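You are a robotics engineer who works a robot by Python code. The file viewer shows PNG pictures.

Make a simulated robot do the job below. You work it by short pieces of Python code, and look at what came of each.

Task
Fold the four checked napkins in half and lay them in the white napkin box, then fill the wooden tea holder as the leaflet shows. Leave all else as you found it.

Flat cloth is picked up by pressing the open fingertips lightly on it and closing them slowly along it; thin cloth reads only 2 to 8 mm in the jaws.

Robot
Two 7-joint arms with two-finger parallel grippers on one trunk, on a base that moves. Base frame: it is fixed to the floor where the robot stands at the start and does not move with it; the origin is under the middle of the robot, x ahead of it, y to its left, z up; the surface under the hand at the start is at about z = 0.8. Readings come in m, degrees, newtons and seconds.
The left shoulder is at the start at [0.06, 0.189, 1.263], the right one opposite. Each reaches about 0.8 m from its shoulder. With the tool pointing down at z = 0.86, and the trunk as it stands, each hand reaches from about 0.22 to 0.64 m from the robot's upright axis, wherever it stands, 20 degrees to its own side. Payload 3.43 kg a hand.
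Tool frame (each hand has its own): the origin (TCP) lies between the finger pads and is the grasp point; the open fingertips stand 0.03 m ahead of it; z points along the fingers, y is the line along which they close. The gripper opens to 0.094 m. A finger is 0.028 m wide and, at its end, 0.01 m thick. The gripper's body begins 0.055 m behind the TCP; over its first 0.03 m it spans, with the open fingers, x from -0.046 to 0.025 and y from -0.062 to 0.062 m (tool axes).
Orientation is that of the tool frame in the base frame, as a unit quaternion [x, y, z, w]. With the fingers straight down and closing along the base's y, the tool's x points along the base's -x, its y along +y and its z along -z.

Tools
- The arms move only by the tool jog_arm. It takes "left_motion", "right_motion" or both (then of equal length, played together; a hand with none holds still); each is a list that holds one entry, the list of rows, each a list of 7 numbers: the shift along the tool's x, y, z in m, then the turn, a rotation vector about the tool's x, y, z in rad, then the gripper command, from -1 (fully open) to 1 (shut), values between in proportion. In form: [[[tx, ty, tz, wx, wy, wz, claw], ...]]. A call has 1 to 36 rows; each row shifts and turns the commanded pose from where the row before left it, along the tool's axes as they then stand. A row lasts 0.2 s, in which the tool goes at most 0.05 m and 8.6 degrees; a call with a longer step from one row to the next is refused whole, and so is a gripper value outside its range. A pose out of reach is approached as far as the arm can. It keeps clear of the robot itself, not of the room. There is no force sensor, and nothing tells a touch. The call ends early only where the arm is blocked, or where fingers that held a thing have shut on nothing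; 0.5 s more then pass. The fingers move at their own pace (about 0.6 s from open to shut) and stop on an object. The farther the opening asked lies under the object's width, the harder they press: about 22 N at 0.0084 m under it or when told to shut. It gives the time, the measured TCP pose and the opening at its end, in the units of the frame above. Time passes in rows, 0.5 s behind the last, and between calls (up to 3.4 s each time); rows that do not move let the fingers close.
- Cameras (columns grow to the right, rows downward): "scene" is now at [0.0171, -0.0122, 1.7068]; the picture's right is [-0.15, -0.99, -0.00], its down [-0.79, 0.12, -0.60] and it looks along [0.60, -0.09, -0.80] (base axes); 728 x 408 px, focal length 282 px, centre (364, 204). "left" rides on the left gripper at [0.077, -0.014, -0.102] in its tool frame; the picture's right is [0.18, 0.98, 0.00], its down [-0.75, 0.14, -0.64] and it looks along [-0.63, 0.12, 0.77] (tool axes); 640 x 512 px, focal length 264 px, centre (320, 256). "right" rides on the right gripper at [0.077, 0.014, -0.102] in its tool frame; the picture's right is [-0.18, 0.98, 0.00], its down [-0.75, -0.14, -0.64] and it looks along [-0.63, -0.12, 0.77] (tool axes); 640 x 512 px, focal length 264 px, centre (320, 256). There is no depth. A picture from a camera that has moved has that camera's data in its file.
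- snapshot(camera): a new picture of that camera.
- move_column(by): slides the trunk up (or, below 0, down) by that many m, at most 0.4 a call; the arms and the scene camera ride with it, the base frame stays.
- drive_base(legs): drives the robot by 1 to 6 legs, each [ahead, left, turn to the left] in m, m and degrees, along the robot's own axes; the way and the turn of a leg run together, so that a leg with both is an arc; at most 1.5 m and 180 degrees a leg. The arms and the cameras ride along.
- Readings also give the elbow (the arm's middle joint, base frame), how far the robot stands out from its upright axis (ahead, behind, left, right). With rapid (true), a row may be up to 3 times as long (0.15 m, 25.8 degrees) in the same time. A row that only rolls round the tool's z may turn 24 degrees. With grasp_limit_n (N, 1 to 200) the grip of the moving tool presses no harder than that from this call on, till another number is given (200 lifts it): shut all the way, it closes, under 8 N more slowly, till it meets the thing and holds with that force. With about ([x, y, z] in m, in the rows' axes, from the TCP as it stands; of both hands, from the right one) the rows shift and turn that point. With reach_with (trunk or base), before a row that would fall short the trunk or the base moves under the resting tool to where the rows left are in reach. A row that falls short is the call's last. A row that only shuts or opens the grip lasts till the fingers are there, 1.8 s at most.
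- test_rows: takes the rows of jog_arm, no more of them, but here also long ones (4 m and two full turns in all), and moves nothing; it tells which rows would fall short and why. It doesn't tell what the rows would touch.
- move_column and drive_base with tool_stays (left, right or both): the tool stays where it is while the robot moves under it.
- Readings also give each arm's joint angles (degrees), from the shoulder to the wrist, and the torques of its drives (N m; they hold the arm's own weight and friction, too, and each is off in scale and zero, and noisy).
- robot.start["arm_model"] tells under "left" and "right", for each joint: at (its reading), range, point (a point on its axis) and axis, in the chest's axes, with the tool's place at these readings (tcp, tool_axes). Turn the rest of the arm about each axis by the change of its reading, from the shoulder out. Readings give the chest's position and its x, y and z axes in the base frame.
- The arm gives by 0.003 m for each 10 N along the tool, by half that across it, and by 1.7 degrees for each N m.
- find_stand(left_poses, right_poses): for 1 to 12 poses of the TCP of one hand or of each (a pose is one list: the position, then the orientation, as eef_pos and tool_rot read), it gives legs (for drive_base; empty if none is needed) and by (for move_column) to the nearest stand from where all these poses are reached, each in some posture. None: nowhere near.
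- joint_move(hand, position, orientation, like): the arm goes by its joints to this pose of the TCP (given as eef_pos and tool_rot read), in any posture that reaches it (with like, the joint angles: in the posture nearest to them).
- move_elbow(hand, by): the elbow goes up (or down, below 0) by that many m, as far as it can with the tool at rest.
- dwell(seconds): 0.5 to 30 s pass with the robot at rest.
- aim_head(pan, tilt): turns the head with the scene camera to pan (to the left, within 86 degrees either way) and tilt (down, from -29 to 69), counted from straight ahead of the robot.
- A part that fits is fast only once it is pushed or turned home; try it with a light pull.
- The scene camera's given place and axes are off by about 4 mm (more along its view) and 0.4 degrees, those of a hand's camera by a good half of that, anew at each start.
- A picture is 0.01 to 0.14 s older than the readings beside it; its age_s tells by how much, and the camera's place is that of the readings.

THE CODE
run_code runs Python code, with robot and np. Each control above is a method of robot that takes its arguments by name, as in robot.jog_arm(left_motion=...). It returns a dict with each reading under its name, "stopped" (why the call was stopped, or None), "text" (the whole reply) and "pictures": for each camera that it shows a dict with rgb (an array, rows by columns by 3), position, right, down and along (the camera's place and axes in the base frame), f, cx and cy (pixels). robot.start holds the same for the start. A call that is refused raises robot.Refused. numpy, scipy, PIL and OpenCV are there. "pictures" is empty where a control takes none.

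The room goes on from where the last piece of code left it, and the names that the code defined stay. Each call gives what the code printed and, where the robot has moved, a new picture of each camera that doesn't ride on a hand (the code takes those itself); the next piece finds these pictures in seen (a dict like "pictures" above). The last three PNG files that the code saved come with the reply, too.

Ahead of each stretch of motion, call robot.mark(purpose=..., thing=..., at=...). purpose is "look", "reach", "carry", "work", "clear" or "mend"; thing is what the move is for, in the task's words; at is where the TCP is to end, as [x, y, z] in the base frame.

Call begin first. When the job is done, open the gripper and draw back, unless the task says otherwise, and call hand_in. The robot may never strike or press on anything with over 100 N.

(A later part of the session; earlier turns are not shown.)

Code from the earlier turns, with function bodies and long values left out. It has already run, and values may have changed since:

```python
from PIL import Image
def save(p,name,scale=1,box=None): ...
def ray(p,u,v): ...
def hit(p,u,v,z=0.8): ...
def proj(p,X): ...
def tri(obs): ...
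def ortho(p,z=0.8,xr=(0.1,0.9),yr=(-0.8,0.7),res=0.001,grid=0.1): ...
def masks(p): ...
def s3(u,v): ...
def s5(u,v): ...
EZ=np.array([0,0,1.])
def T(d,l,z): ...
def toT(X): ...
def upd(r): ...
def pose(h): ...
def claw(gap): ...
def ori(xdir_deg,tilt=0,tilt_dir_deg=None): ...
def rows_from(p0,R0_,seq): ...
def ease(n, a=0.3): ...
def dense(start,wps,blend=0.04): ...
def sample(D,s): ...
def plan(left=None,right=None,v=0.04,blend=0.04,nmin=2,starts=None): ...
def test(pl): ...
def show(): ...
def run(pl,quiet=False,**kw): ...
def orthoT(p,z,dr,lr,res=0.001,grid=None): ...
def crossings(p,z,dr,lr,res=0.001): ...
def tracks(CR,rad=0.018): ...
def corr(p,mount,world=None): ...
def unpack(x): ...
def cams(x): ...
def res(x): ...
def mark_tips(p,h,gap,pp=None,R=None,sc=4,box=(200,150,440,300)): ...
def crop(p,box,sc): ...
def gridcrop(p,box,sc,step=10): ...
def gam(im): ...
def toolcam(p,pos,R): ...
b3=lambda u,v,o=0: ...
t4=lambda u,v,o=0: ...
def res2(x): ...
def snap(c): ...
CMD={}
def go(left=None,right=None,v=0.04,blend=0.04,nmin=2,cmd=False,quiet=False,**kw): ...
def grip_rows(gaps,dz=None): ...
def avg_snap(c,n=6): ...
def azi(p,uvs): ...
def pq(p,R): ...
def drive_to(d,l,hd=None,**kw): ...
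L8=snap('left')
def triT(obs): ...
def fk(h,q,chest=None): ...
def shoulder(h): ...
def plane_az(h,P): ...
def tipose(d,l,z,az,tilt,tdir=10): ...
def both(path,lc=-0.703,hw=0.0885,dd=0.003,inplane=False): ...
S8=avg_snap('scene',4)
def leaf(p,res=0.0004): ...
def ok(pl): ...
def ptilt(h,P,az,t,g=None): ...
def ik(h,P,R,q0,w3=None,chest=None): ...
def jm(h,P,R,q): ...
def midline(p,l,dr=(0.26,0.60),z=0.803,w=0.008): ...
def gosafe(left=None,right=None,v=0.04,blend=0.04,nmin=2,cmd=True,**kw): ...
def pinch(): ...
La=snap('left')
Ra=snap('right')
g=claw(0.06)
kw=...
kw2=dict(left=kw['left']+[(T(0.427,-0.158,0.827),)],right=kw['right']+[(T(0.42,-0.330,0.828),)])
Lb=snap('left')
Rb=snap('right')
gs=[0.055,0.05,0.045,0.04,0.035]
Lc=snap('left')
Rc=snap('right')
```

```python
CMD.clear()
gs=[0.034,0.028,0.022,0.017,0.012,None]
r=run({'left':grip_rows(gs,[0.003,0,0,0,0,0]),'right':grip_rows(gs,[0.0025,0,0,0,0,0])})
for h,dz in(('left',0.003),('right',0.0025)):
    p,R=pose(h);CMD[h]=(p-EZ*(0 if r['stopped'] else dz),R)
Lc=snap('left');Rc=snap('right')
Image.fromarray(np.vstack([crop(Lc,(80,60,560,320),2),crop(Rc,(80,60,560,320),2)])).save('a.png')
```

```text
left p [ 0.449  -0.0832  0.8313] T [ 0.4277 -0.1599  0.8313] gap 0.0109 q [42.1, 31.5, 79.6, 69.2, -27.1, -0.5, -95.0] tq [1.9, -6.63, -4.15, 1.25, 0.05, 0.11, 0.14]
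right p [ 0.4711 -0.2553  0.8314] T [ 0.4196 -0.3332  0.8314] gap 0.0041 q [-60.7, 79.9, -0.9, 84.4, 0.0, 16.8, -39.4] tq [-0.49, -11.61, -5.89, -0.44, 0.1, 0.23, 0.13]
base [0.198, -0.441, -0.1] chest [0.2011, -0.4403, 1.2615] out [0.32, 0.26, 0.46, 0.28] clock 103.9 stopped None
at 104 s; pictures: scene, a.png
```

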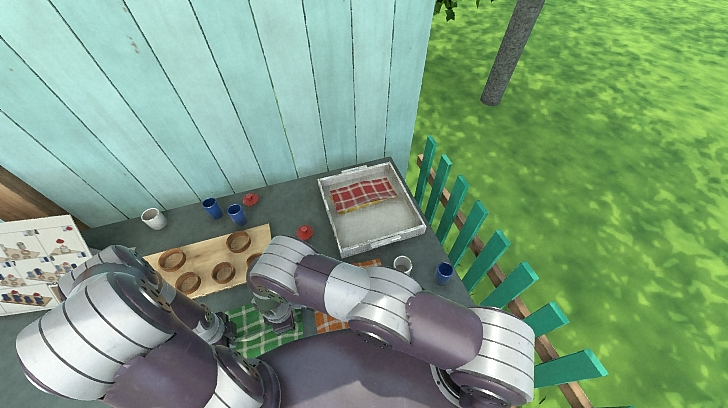

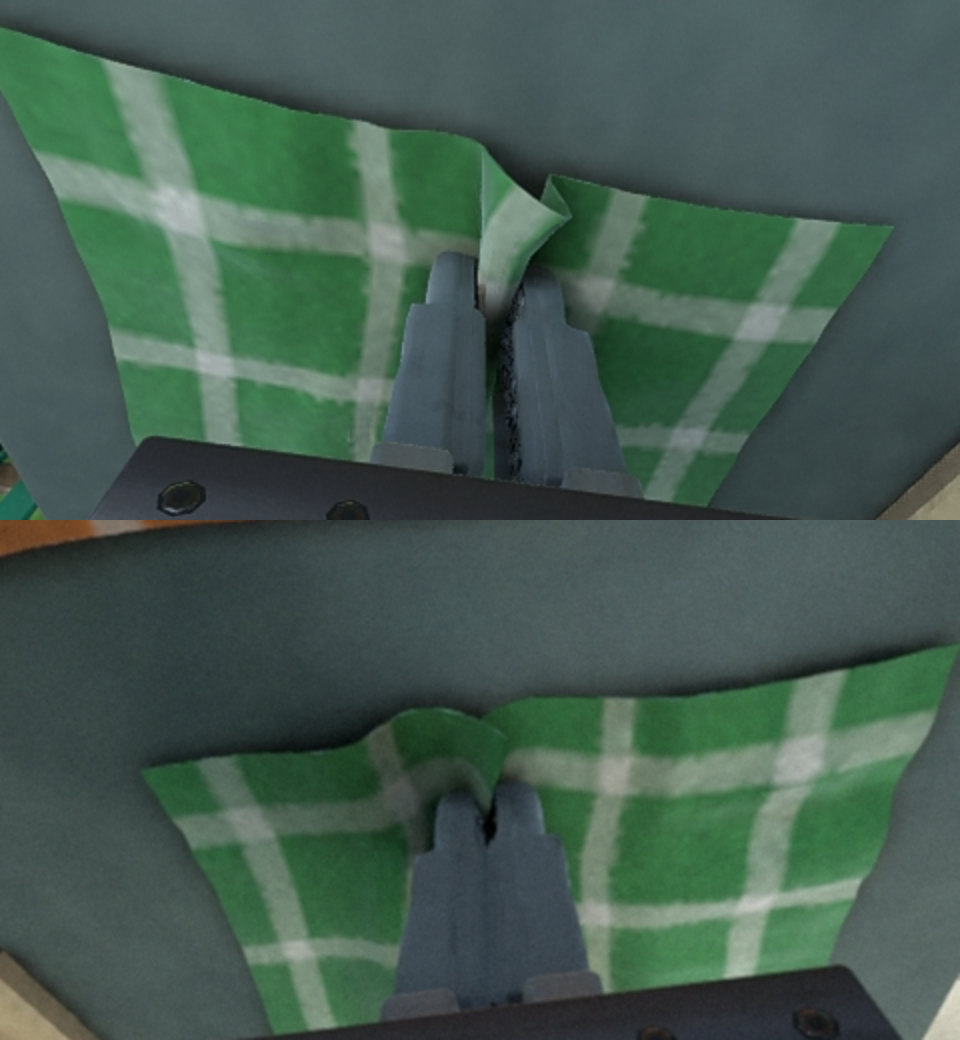

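```python
gosafe(left=[(T(0.427,-0.160,0.84),ori(100)),(T(0.43,-0.161,0.94),ori(100)),(T(0.47,-0.215,1.02),ori(100))],right=[(T(0.4195,-0.333,0.84),ori(-80)),(T(0.423,-0.333,0.94),ori(-80)),(T(0.464,-0.386,1.02),ori(-80))],v=0.02,blend=0.03)
Lc=snap('left');Rc=snap('right');Sc=snap('scene')
Image.fromarray(np.hstack([crop(Lc,(160,20,480,320),2),crop(Rc,(160,20,480,320),2)])).save('a.png');save(Sc,'s.png',6,(160,220,360,360))
```

```text
left p [ 0.5011 -0.1306  1.019 ] T [ 0.4708 -0.2156  1.019 ] gap 0.0024 q [26.5, 41.9, -8.7, 144.4, -8.3, 2.6, -98.1] tq [1.45, -10.19, -5.1, 0.61, 0.14, 0.05, 0.16]
right p [ 0.5242 -0.3001  1.0196] T [ 0.4641 -0.3866  1.0196] gap 0.002 q [-51.4, 49.7, -2.3, 104.0, 0.3, 28.8, -49.0] tq [0.04, -12.71, -8.33, -3.08, -0.03, -0.03, 0.1]
base [0.198, -0.441, -0.1] chest [0.2025, -0.4393, 1.2615] out [0.38, 0.26, 0.41, 0.28] clock 107.5 stopped None
left err mm [ 0.9 -0.5 -1. ] deg [0.12 0.5  0.14]
right err mm [ 0.2 -0.5 -0.4] deg [-0.12  0.4   0.14]
at 108 s; pictures: scene, a.png, s.png
```

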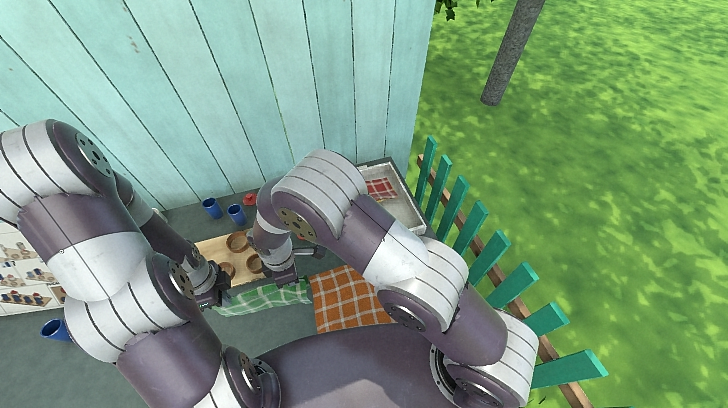

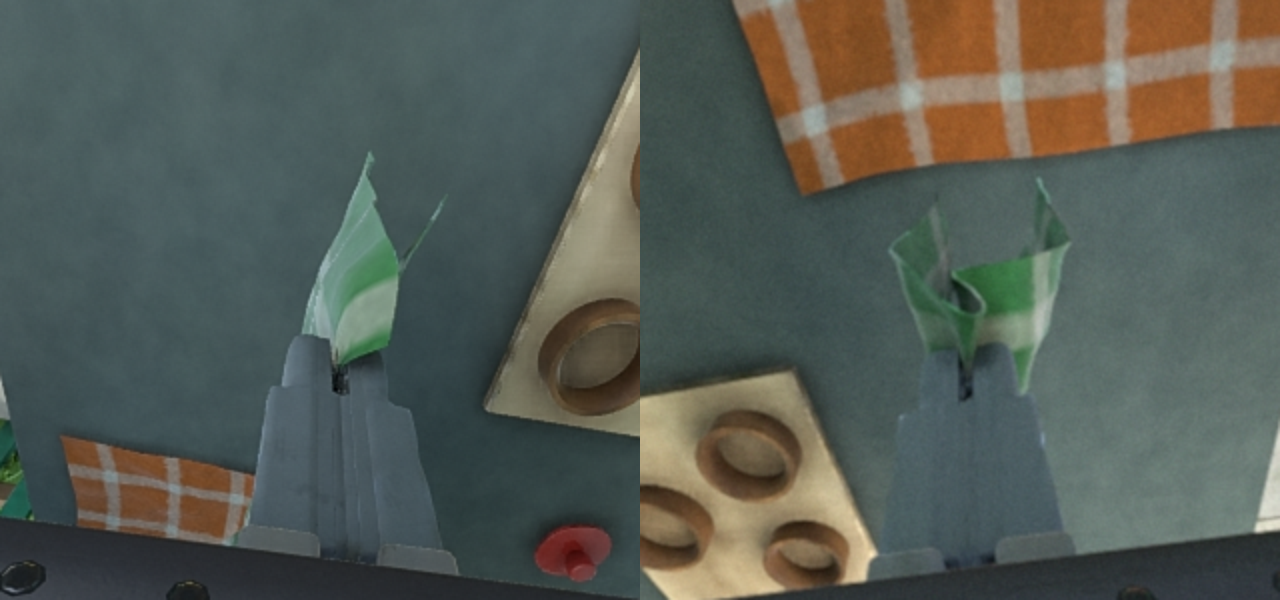

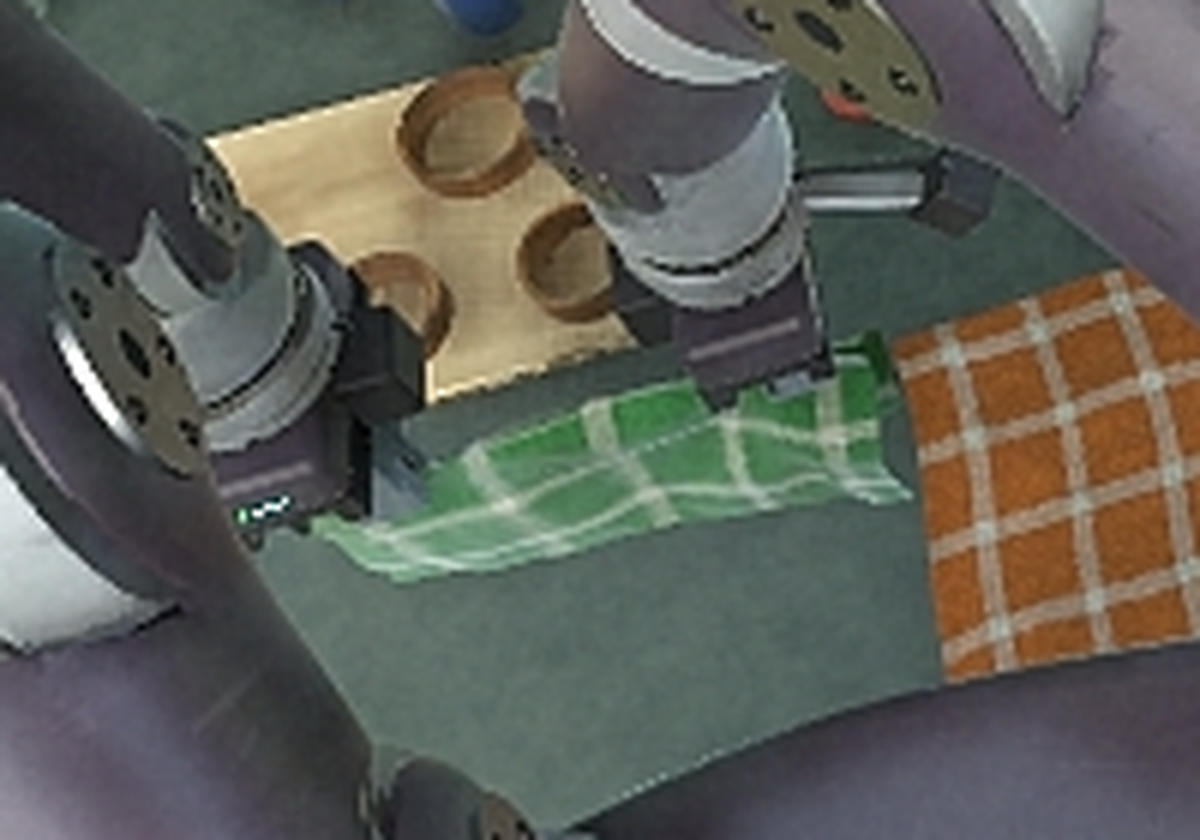

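```python
print('jar rim',triT([(La,101,228),(Ra,556,199)]))
robot.mark(purpose='carry',thing='green checked napkin to the white napkin box',at=list(map(float,T(0.63,-0.70,0.86))))
F=0.810
a1=both([(0.60,0.995,0,None)],lc=-0.50,hw=0.0855,inplane=True)
a2=both([(0.69,0.99,18,None)],lc=-0.63,hw=0.0855,inplane=True)
a3=both([(0.745,F+0.145,35,None)],lc=-0.70,hw=0.0855,inplane=True)
kw={h:a1[h]+a2[h]+a3[h] for h in a1}
lay=[(0.768,F+0.108,36,None),(0.73,F+0.08,37,None),(0.688,F+0.052,38,None),(0.648,F+0.026,38,None)]
a4=both(lay,lc=-0.70,hw=0.0855,inplane=True)
if ok(plan(**{h:kw[h]+a4[h] for h in kw},starts=CMD)):
    gosafe(**kw)
    L9=snap('left');R9=snap('right');S6=avg_snap('scene',2)
    Image.fromarray(np.vstack([crop(L9,(80,0,560,320),2),crop(R9,(80,0,560,320),2)])).save('a.png');save(S6,'s.png',8,(300,160,440,260))
```

```text
jar rim (array([ 0.4709, -0.7188,  0.8634]), [[-1.5, 0.3], [-1.6, -0.2]])
left p [ 0.8275 -0.4809  0.9775] T [ 0.7314 -0.6173  0.9775] gap 0.0027 q [-28.9, 77.1, -13.4, 76.5, -63.1, 23.8, 4.6] tq [2.08, -17.75, -10.61, -2.72, -0.16, 0.63, 0.15]
right p [ 0.8494 -0.6477  0.9767] T [ 0.724  -0.7854  0.9767] gap 0.002 q [1.6, 51.2, 29.3, 64.8, -9.0, -0.4, -92.7] tq [0.76, -15.49, -10.43, -4.17, 0.05, -0.83, 0.08]
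base [0.198, -0.441, -0.2] chest [0.2043, -0.4422, 1.2578] out [0.68, 0.26, 0.28, 0.31] clock 111.4 stopped None
left err mm [ 1.1 -2.6 -2.1] deg [-0.03  0.21  0.04]
right err mm [-0.5 -3.5 -2.9] deg [-0.05  0.12  0.02]
at 112 s; pictures: scene, a.png, s.png
```

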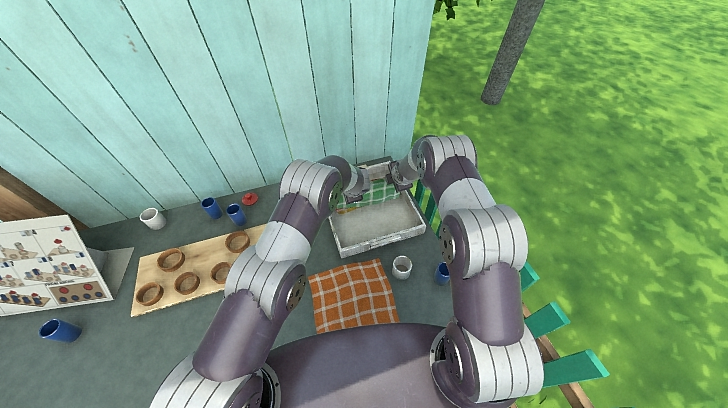

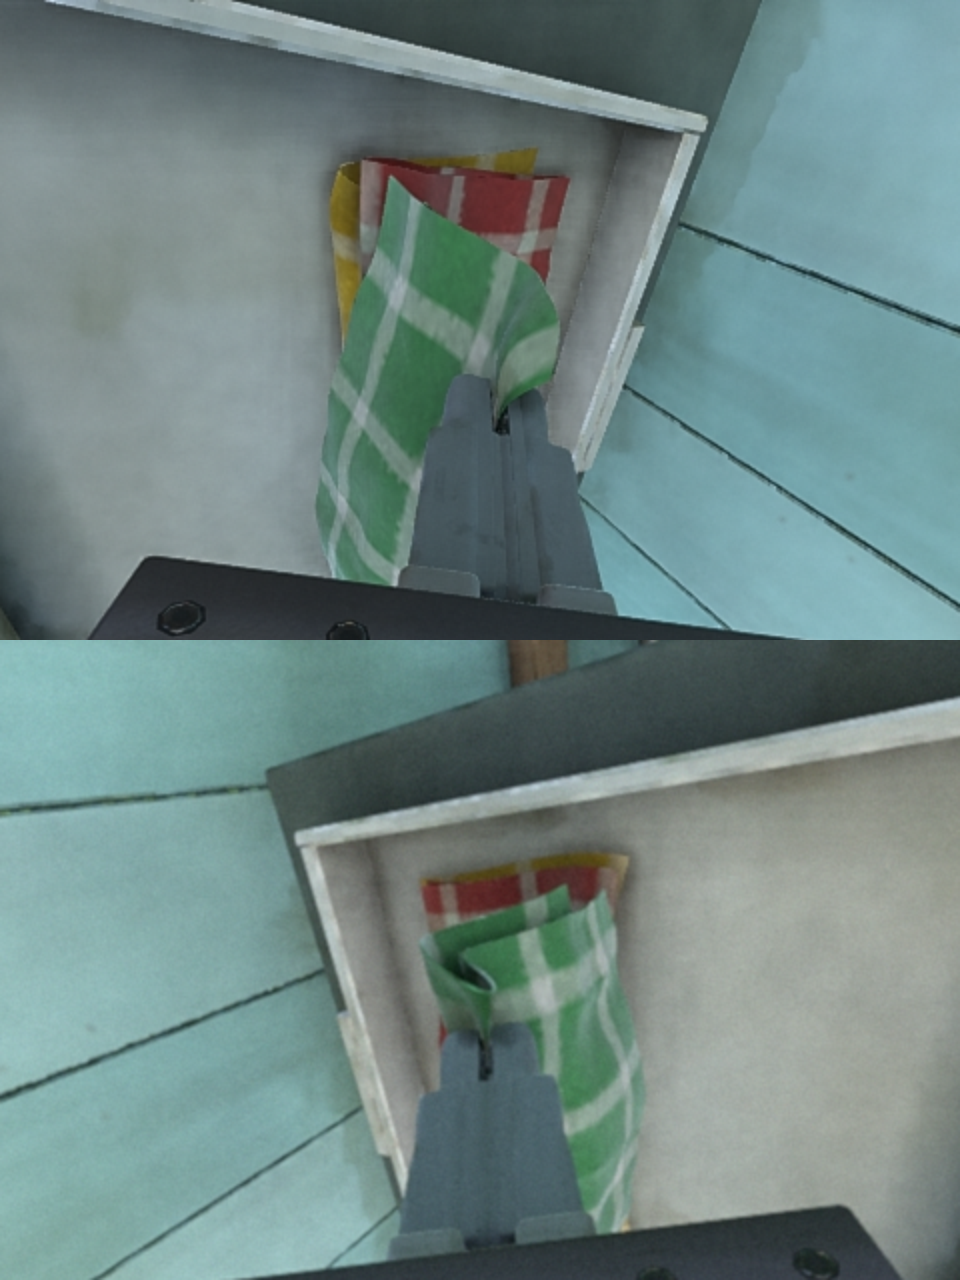

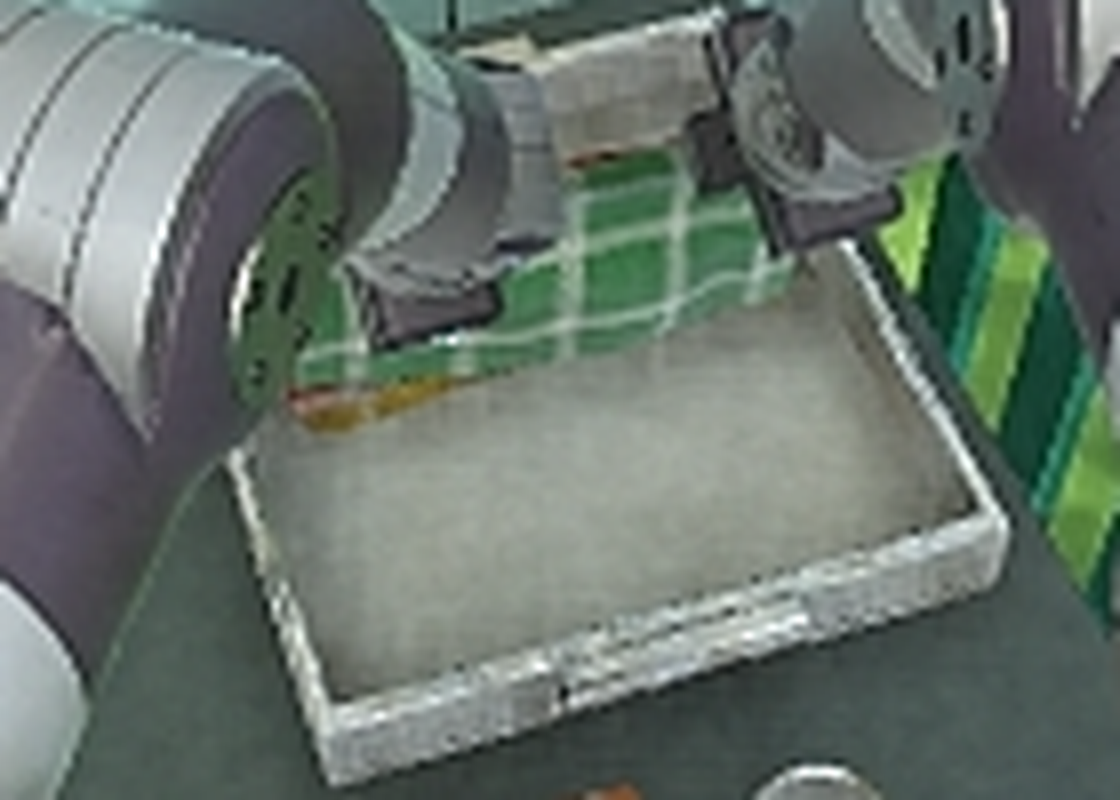

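```python
lay=[(0.778,F+0.112,36,None),(0.735,F+0.082,37,None),(0.69,F+0.052,38,None),(0.648,F+0.026,38,None)]
gosafe(**both(lay,lc=-0.702,hw=0.0855,inplane=True),v=0.02,blend=0.008,cmd=False)
La2=snap('left');Ra2=snap('right');S7=avg_snap('scene',2)
Image.fromarray(np.vstack([crop(La2,(80,0,560,320),2),crop(Ra2,(80,0,560,320),2)])).save('a.png');save(S7,'s.png',8,(300,160,440,280))
```

```text
left p [ 0.7303 -0.4947  0.8601] T [ 0.6333 -0.614   0.8601] gap 0.0027 q [-37.5, 80.3, 2.4, 79.8, -108.9, 28.9, 62.0] tq [1.37, -15.36, -8.18, -0.52, 0.07, 0.92, 0.15]
right p [ 0.753  -0.6599  0.8613] T [ 0.627  -0.7806  0.8613] gap 0.002 q [3.3, 60.5, 34.5, 77.1, 0.0, -30.3, -103.4] tq [0.54, -13.43, -7.86, -2.11, -0.02, -0.92, 0.16]
base [0.198, -0.441, -0.1] chest [0.2035, -0.4425, 1.2574] out [0.58, 0.26, 0.28, 0.32] clock 116.2 stopped None
left err mm [0.3 2.6 0.5] deg [ 0.25  0.17 -0.04]
right err mm [-0.5  2.5  1.7] deg [ 0.21 -0.04  0.2 ]
at 116 s; pictures: scene, a.png, s.png
```

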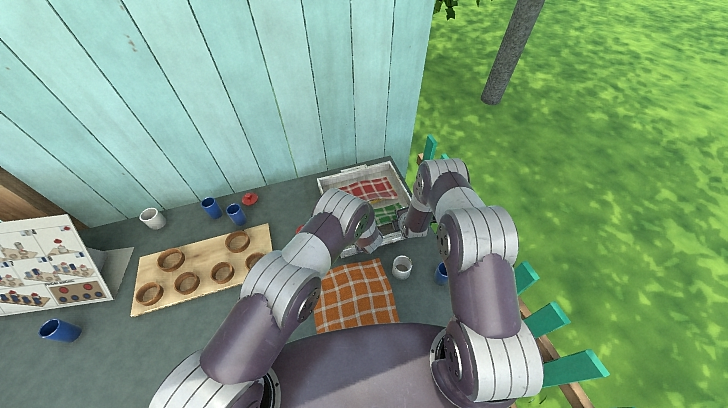

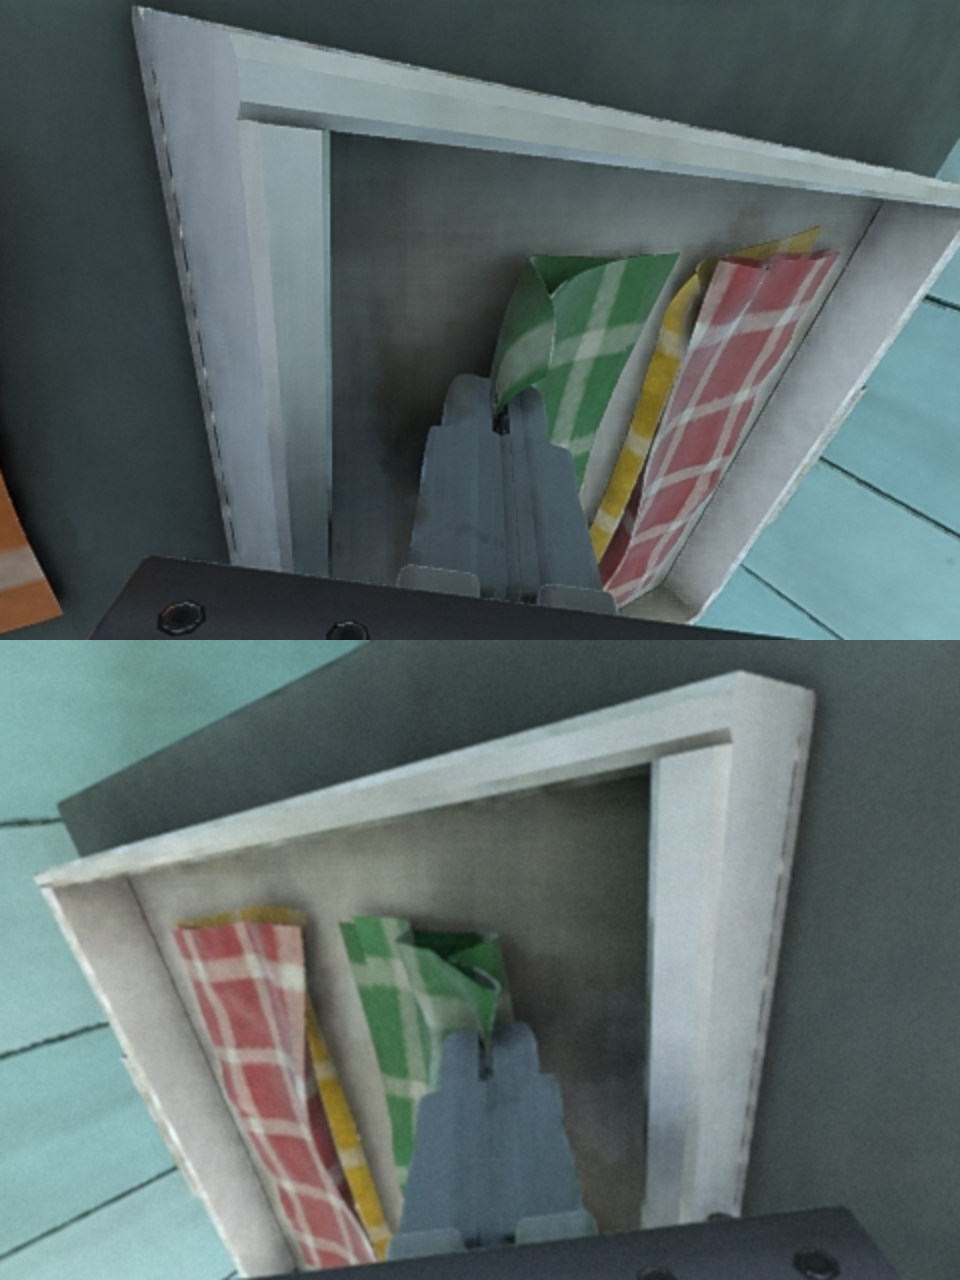

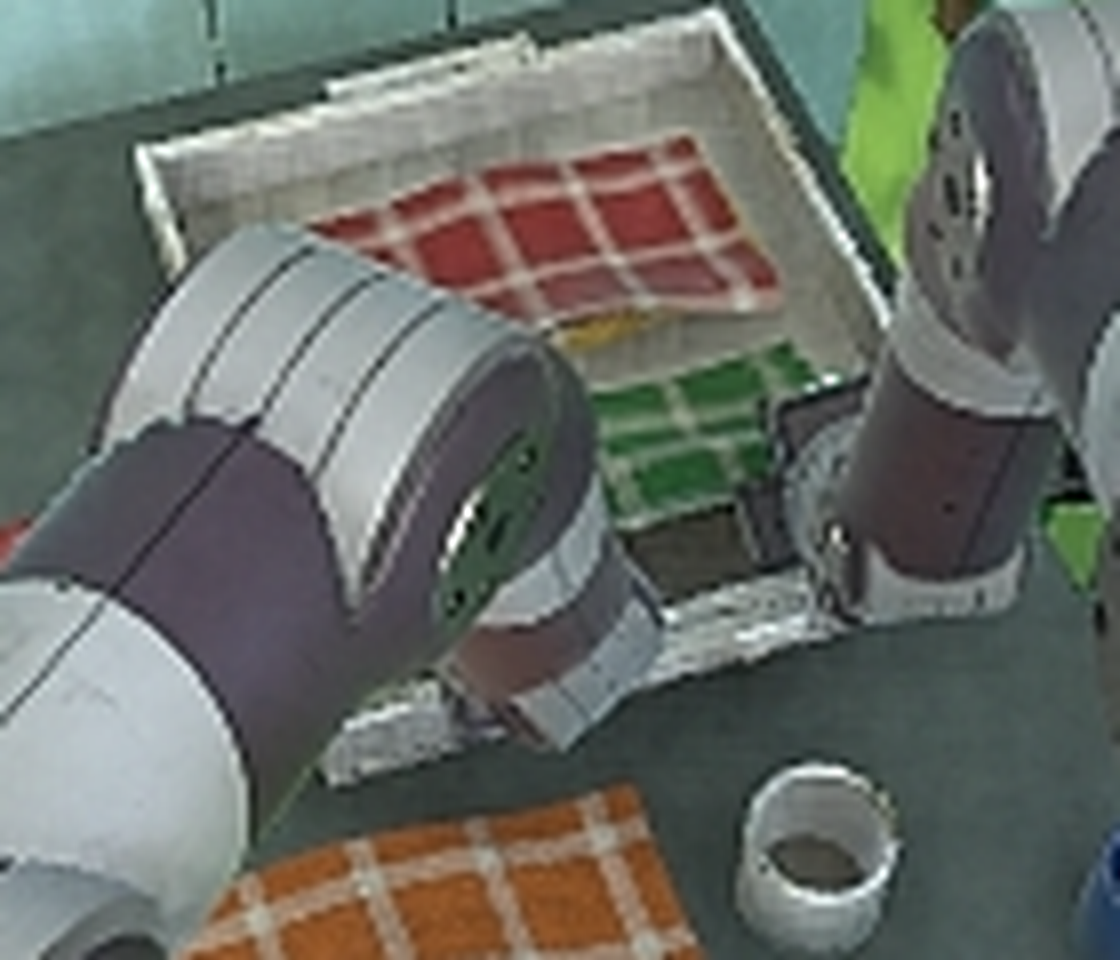

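```python
robot.mark(purpose='clear',thing='green checked napkin',at=list(map(float,T(0.57,-0.66,0.97))))
run({'left':grip_rows([0.018]),'right':grip_rows([0.018])},quiet=True)
g=claw(0.018)
path=[(0.622,F+0.060,38,g),(0.60,F+0.105,25,claw(0.035)),(0.585,F+0.12,12,claw(0.05)),(0.57,F+0.125,0,claw(0.06))]
gosafe(**both(path,lc=-0.700,hw=0.0855,inplane=True),v=0.03,blend=0.012,cmd=False)
La3=snap('left');Ra3=snap('right');S7=avg_snap('scene',2)
Image.fromarray(np.hstack([orthoT(p,0.815,(0.56,0.96),(-0.88,-0.52),res=0.0006,grid=0.05) for p in(La3,Ra3)])).save('box3.png')
Image.fromarray(np.hstack([La3['rgb'],Ra3['rgb']])).save('b.png');save(S7,'s.png',8,(300,160,440,280))
```

```text
left p [ 0.6713 -0.5053  0.9659] T [ 0.5734 -0.6142  0.9659] gap 0.0588 q [-31.5, 65.9, -7.3, 87.2, 0.6, 34.0, -49.0] tq [0.92, -15.28, -9.57, -2.23, 0.06, 0.21, 0.11]
right p [ 0.6947 -0.674   0.9656] T [ 0.5671 -0.7844  0.9656] gap 0.0588 q [5.5, 57.8, -1.0, 97.8, -0.6, 25.3, -104.7] tq [-0.27, -13.4, -8.63, -3.11, -0.05, -0.12, 0.14]
base [0.198, -0.441, -0.1] chest [0.2036, -0.4426, 1.2583] out [0.55, 0.26, 0.28, 0.34] clock 119.4 stopped None
left err mm [0.3 0.4 0.9] deg [-0.34  0.13 -0.18]
right err mm [-0.1  1.1  0.6] deg [-0.25  0.06 -0.18]
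at 119 s; pictures: scene, box3.png, b.png, s.png
```

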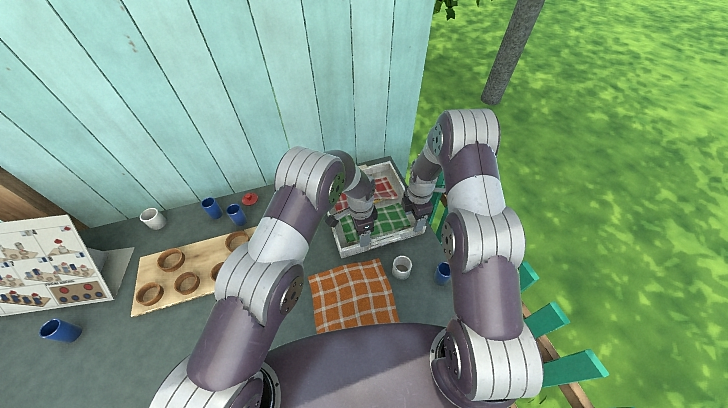

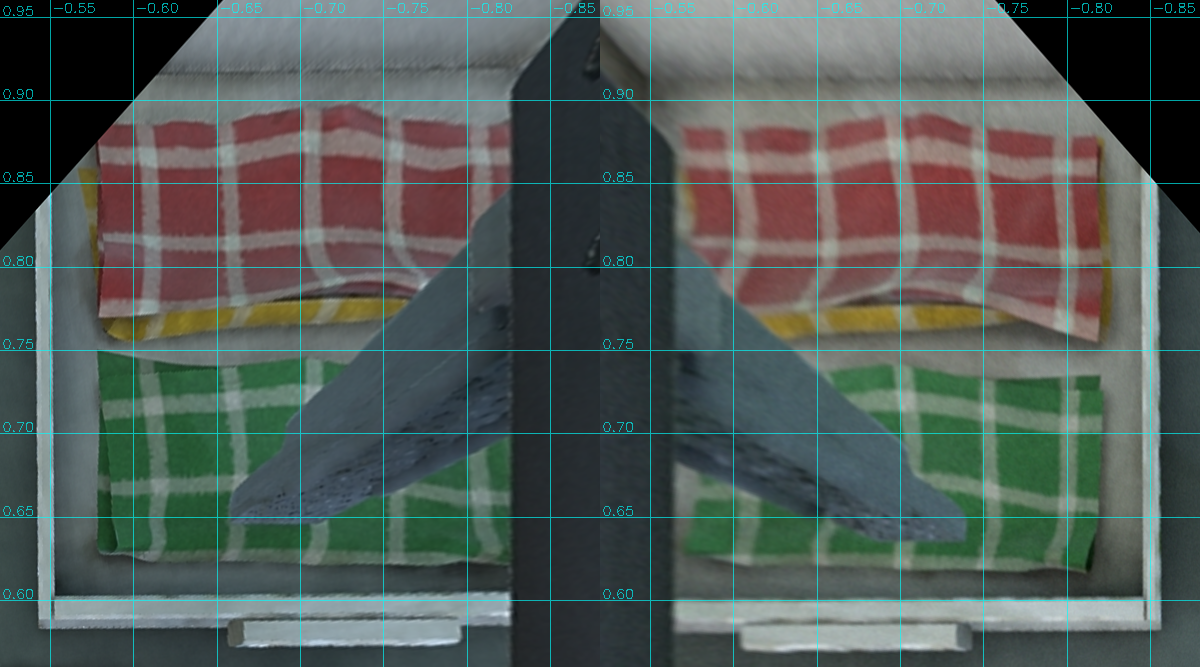

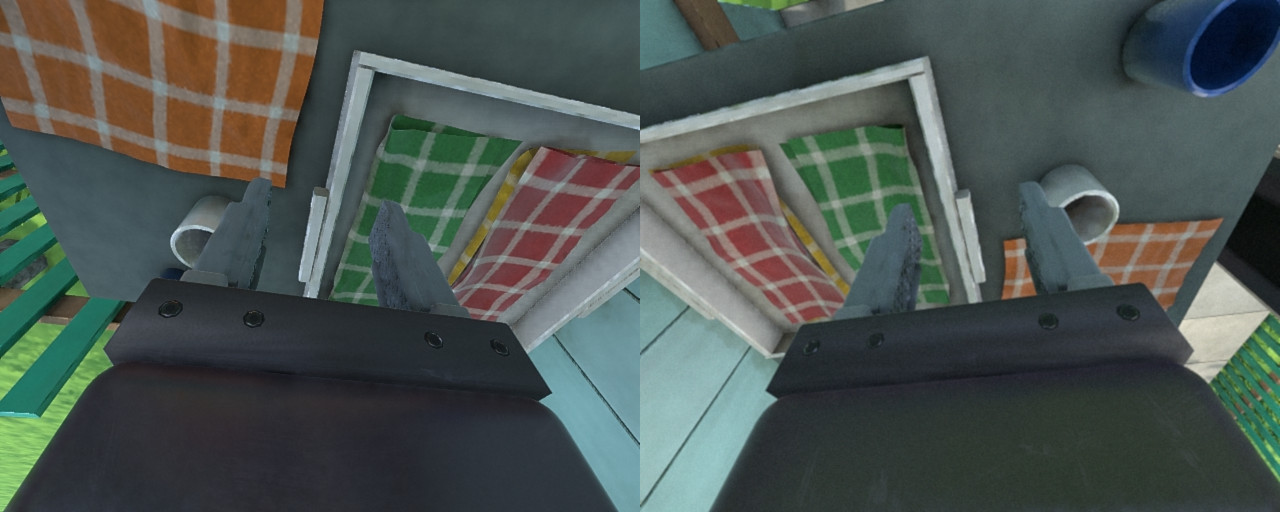

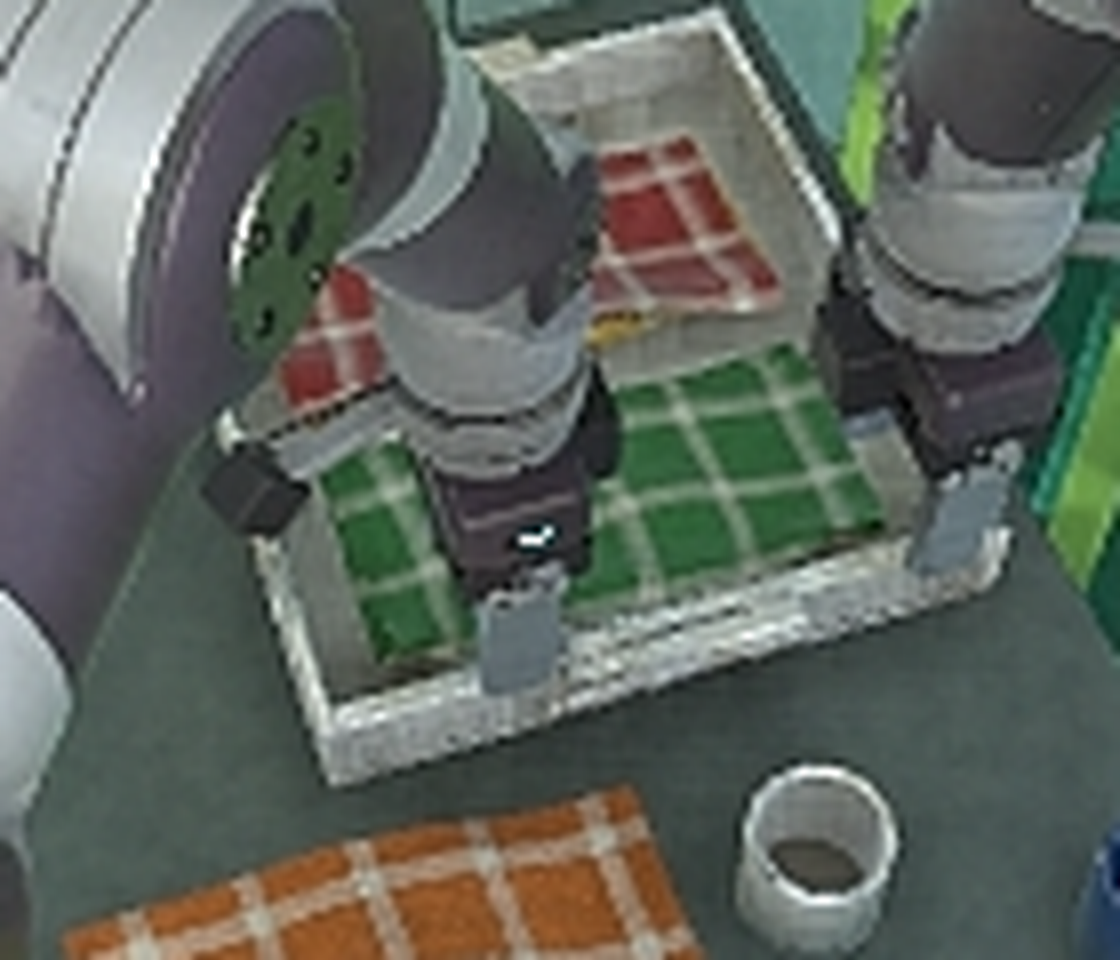

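```python
robot.mark(purpose='reach',thing='orange checked napkin',at=list(map(float,T(0.422,-0.543,0.831))))
g=claw(0.06)
gosafe(left=[(T(0.455,-0.485,0.945),ori(98),g),(T(0.430,-0.458,0.885),ori(97),g)],right=[(T(0.443,-0.655,0.945),ori(-82),g),(T(0.413,-0.628,0.885),ori(-83),g)],cmd=True)
Lb=snap('left');Rb=snap('right')
Image.fromarray(np.hstack([orthoT(p,0.803,(0.27,0.58),(-0.70,-0.38),res=0.0005,grid=0.05) for p in(Lb,Rb)])).save('a.png')
for p,l in((Lb,-0.462),(Rb,-0.622)): a,b=midline(p,l,dr=(0.28,0.575));print(a,b,(a+b)/2)
```

```text
left p [ 0.503  -0.3762  0.8853] T [ 0.43   -0.4578  0.8853] gap 0.0588 q [-27.2, 56.6, 15.2, 120.4, 0.3, -12.2, -56.2] tq [1.33, -11.91, -5.6, 1.7, 0.08, 0.16, 0.1]
right p [ 0.5176 -0.5447  0.8843] T [ 0.4152 -0.6263  0.8843] gap 0.0588 q [-18.8, 54.7, 18.9, 118.4, 1.3, -11.9, -79.4] tq [-0.22, -11.22, -5.59, 0.5, 0.02, -0.12, 0.08]
base [0.198, -0.441, -0.1] chest [0.2027, -0.4414, 1.2585] out [0.41, 0.26, 0.28, 0.27] clock 123.3 stopped None
left err mm [0.  0.2 0.3] deg [ 0.08  0.09 -0.11]
right err mm [ 1.8  2.  -0.7] deg [-0.25  0.07  0.06]
0.5569999999999999 0.30899999999999994 0.43299999999999994
0.5419999999999999 0.2909999999999999 0.4164999999999999
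at 123 s; pictures: scene, a.png
```

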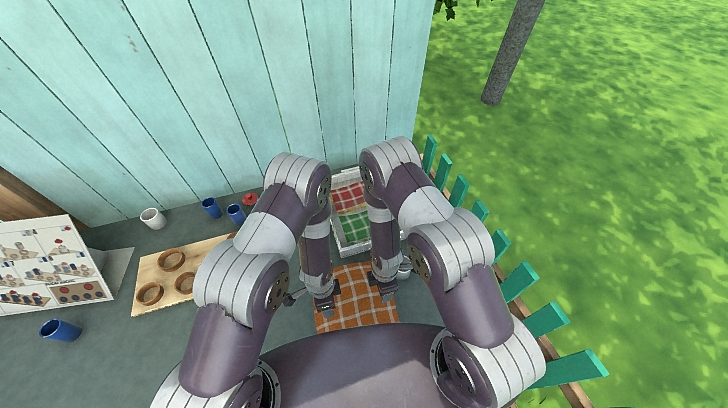

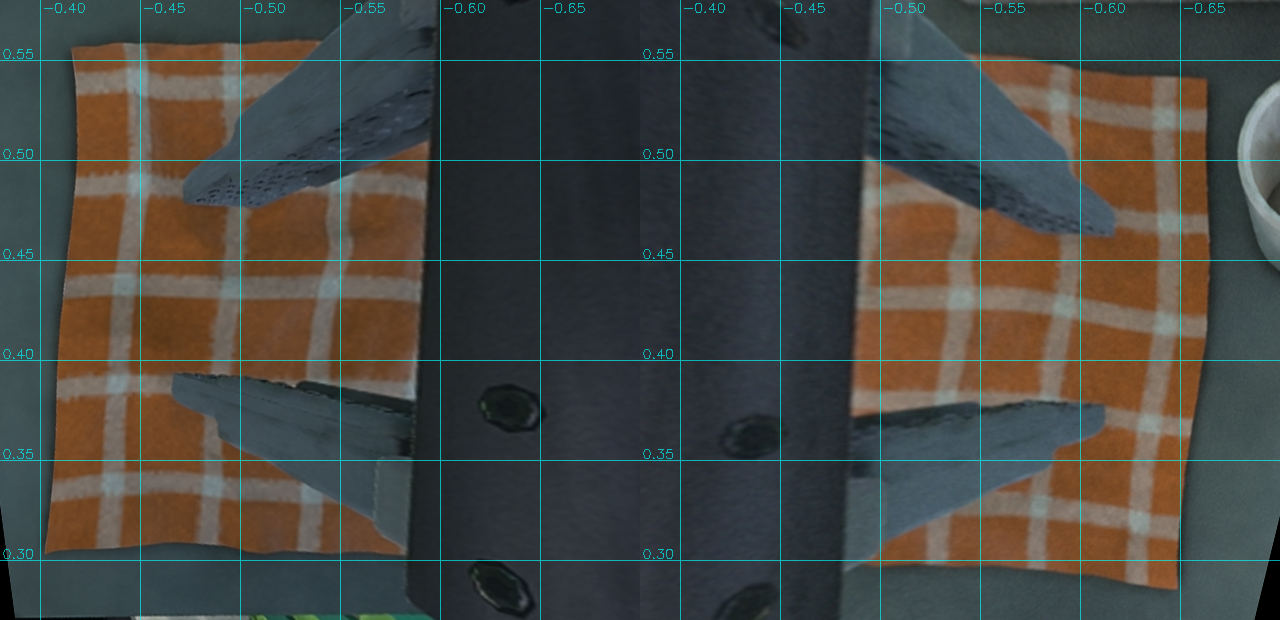

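```python
gosafe(left=[(T(0.433,-0.453,0.85),ori(96.5),g),(T(0.433,-0.453,0.8270),ori(96.5),g)],right=[(T(0.4165,-0.624,0.85),ori(-84),g),(T(0.4165,-0.624,0.8280),ori(-84),g)],v=0.015,cmd=False)
robot.mark(purpose='work',thing='orange checked napkin',at=list(map(float,T(0.47,-0.55,1.02))))
gs=[0.055,0.05,0.045,0.04,0.035]
r=run({'left':grip_rows(gs),'right':grip_rows(gs)})
Lc=snap('left');Rc=snap('right')
Image.fromarray(np.vstack([crop(Lc,(80,60,560,320),2),crop(Rc,(80,60,560,320),2)])).save('a.png')
```

```text
left p [ 0.5059 -0.3709  0.8304] T [ 0.4338 -0.4531  0.8304] gap 0.0588 q [-26.0, 66.6, 16.8, 111.5, 1.0, -15.1, -58.4] tq [1.81, -7.54, -2.87, 1.62, -0.01, 0.19, 0.04]
right p [ 0.5178 -0.5418  0.8315] T [ 0.4159 -0.6235  0.8315] gap 0.0585 q [-19.0, 64.5, 20.2, 109.5, 0.0, -14.2, -77.0] tq [-0.12, -8.77, -3.86, 1.09, 0.03, 0.2, 0.1]
base [0.198, -0.441, -0.1] chest [0.2013, -0.4411, 1.2593] out [0.42, 0.26, 0.28, 0.27] clock 124.6 stopped None
left err mm [0.8 0.  3.4] deg [ 0.17 -0.15 -0.18]
right err mm [-0.7  0.4  3.5] deg [-0.01  0.16  0.  ]
left p [ 0.5055 -0.3711  0.8304] T [ 0.4334 -0.4532  0.8304] gap 0.0357 q [-26.1, 66.5, 16.9, 111.5, 1.1, -15.0, -58.6] tq [1.42, -8.18, -3.87, 0.39, 0.14, -0.5, 0.09]
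right p [ 0.5166 -0.5418  0.8316] T [ 0.4147 -0.6233  0.8316] gap 0.035 q [-19.2, 64.4, 20.2, 109.5, 0.4, -13.8, -77.0] tq [-0.05, -9.78, -4.26, 0.56, 0.01, -0.25, 0.08]
base [0.198, -0.441, -0.1] chest [0.2011, -0.4413, 1.2585] out [0.42, 0.26, 0.28, 0.27] clock 126.8 stopped None
at 127 s; pictures: scene, a.png
```

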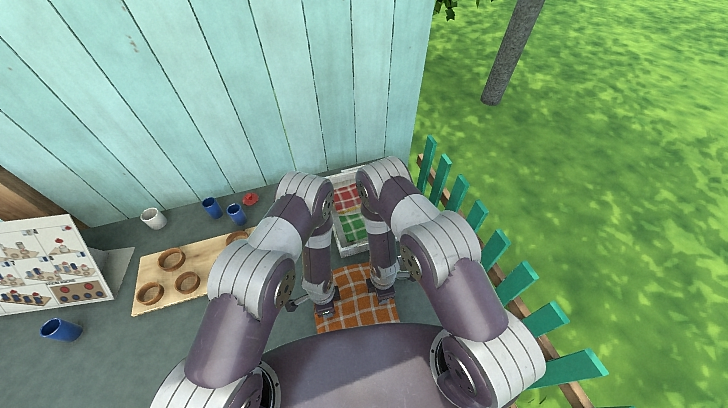

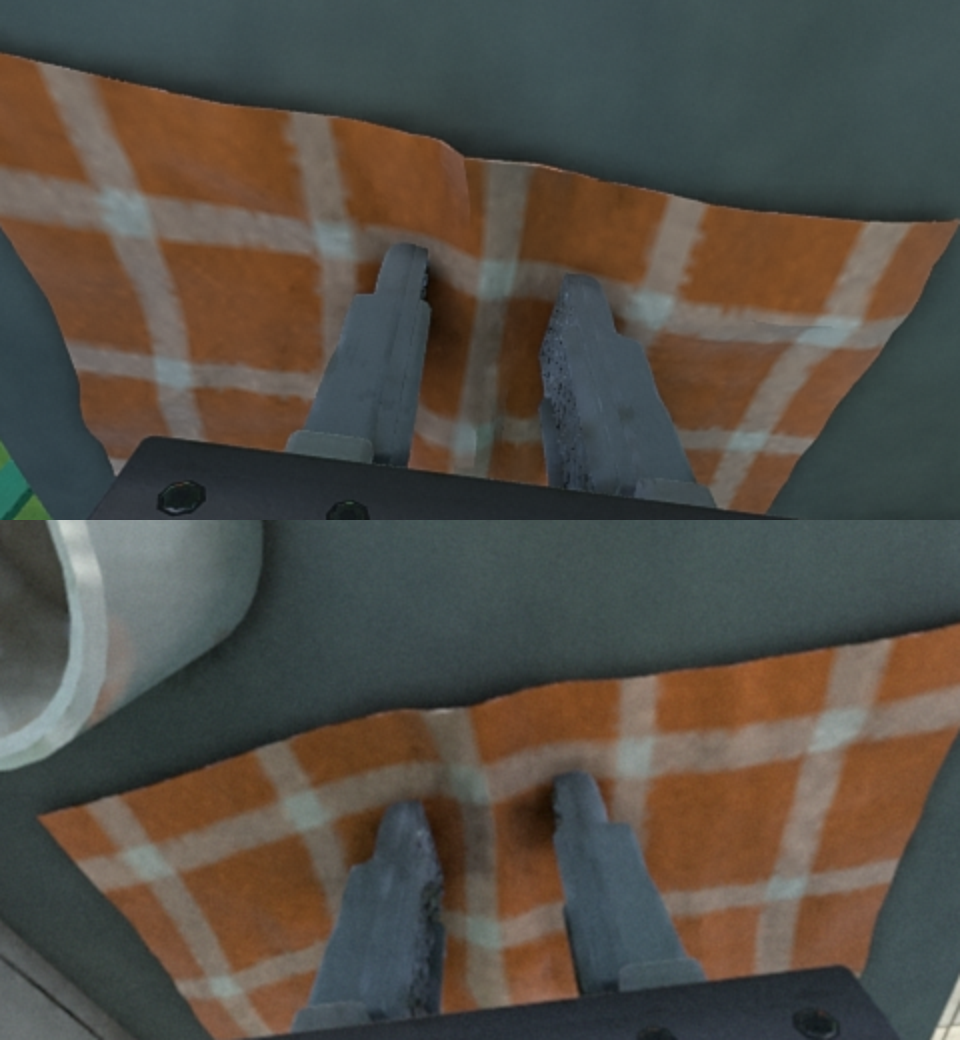

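```python
gs=[0.029,0.023,0.017,0.012,None]
r=run({'left':grip_rows(gs),'right':grip_rows(gs)})
if r['stopped']: CMD.clear()
Lc=snap('left');Rc=snap('right')
Image.fromarray(np.vstack([crop(Lc,(80,60,560,320),2),crop(Rc,(80,60,560,320),2)])).save('a.png')
```

```text
left p [ 0.5059 -0.3714  0.8305] T [ 0.4337 -0.4536  0.8305] gap 0.0024 q [-26.1, 66.5, 16.8, 111.4, 0.9, -14.5, -58.5] tq [1.23, -10.8, -4.39, 2.08, -0.01, 0.11, 0.2]
right p [ 0.5163 -0.5419  0.8315] T [ 0.4144 -0.6233  0.8315] gap 0.002 q [-19.2, 64.3, 20.5, 109.5, 0.5, -14.2, -76.9] tq [-0.16, -7.22, -4.63, -1.68, -0.02, -0.89, 0.03]
base [0.198, -0.441, -0.1] chest [0.2011, -0.4413, 1.2585] out [0.42, 0.26, 0.28, 0.27] clock 133.2 stopped None
at 133 s; pictures: scene, a.png
```

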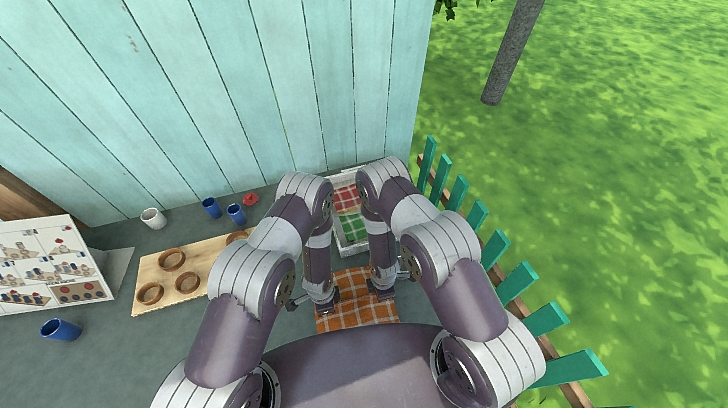

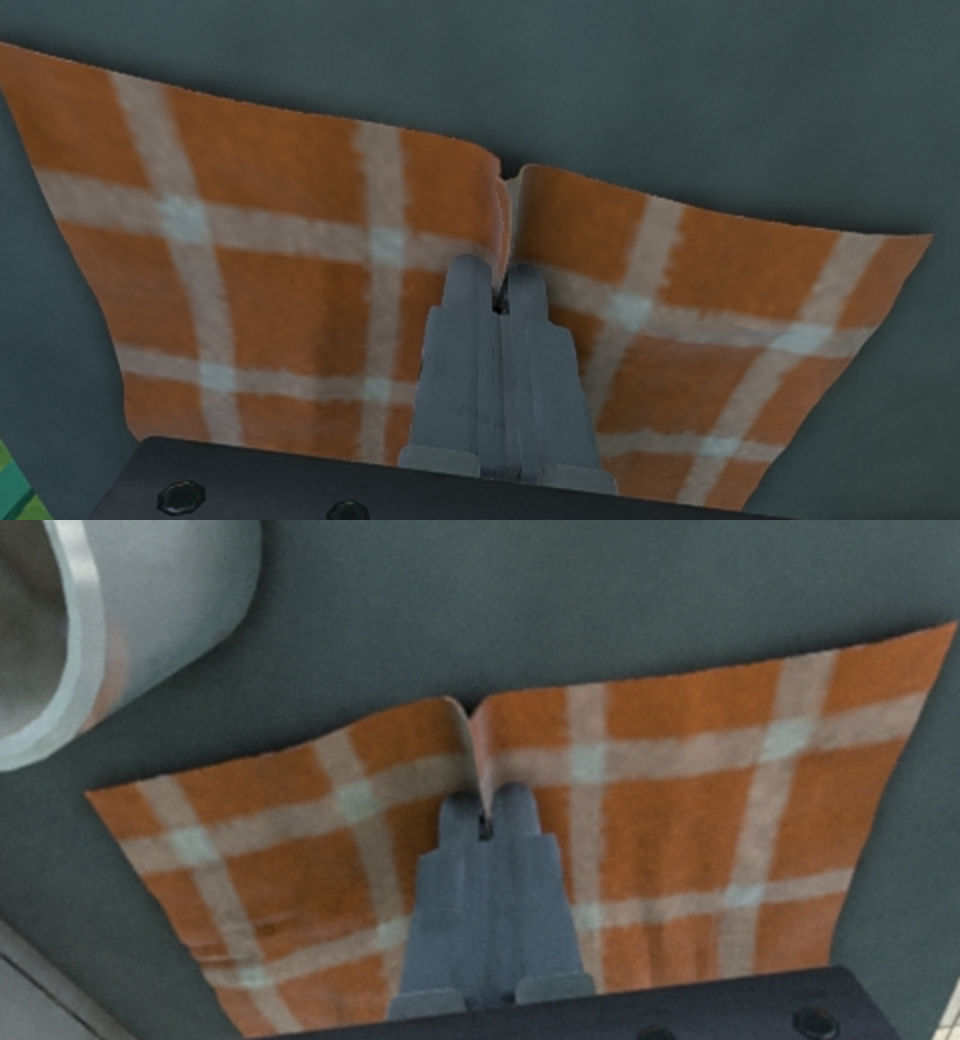

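```python
F=0.816;hw=0.0845
k0=dict(left=[(T(0.433,-0.4535,0.85),ori(96.5)),(T(0.436,-0.454,0.98),ori(97))],right=[(T(0.4155,-0.6235,0.85),ori(-84)),(T(0.421,-0.623,0.98),ori(-83))])
a0=both([(0.47,1.01,0,None)],lc=-0.55,hw=hw,inplane=True)
a1=both([(0.60,1.01,0,None)],lc=-0.62,hw=hw,inplane=True)
a2=both([(0.69,0.995,18,None)],lc=-0.675,hw=hw,inplane=True)
a3=both([(0.75,F+0.145,35,None)],lc=-0.70,hw=hw,inplane=True)
kw={h:k0[h]+a0[h]+a1[h]+a2[h]+a3[h] for h in a1}
robot.mark(purpose='carry',thing='orange checked napkin to the white napkin box',at=list(map(float,T(0.63,-0.70,0.866))))
gosafe(**kw,v=0.032,blend=0.03)
L9=snap('left');R9=snap('right');S6=avg_snap('scene',2)
Image.fromarray(np.vstack([crop(L9,(80,0,560,320),2),crop(R9,(80,0,560,320),2)])).save('a.png');save(S6,'s.png',8,(300,160,440,280))
```

```text
left p [ 0.8323 -0.4777  0.9849] T [ 0.7367 -0.615   0.9849] gap 0.0024 q [-28.3, 69.6, 0.9, 67.9, -59.4, 24.4, 0.3] tq [2.55, -16.53, -10.19, -2.78, -0.32, 0.4, 0.15]
right p [ 0.8535 -0.6435  0.9861] T [ 0.7288 -0.7819  0.9861] gap 0.002 q [1.2, 53.3, 22.7, 69.1, 0.0, -0.2, -100.9] tq [0.5, -15.03, -10.61, -4.81, -0.03, -0.9, 0.08]
base [0.198, -0.441, -0.1] chest [0.204, -0.4421, 1.2585] out [0.68, 0.26, 0.28, 0.31] clock 139.2 stopped None
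left err mm [ 0.8  0.7 -0.7] deg [-0.01  0.29  0.22]
right err mm [-1.2 -1.   0.5] deg [ 0.23  0.07 -0.23]
at 139 s; pictures: scene, a.png, s.png
```

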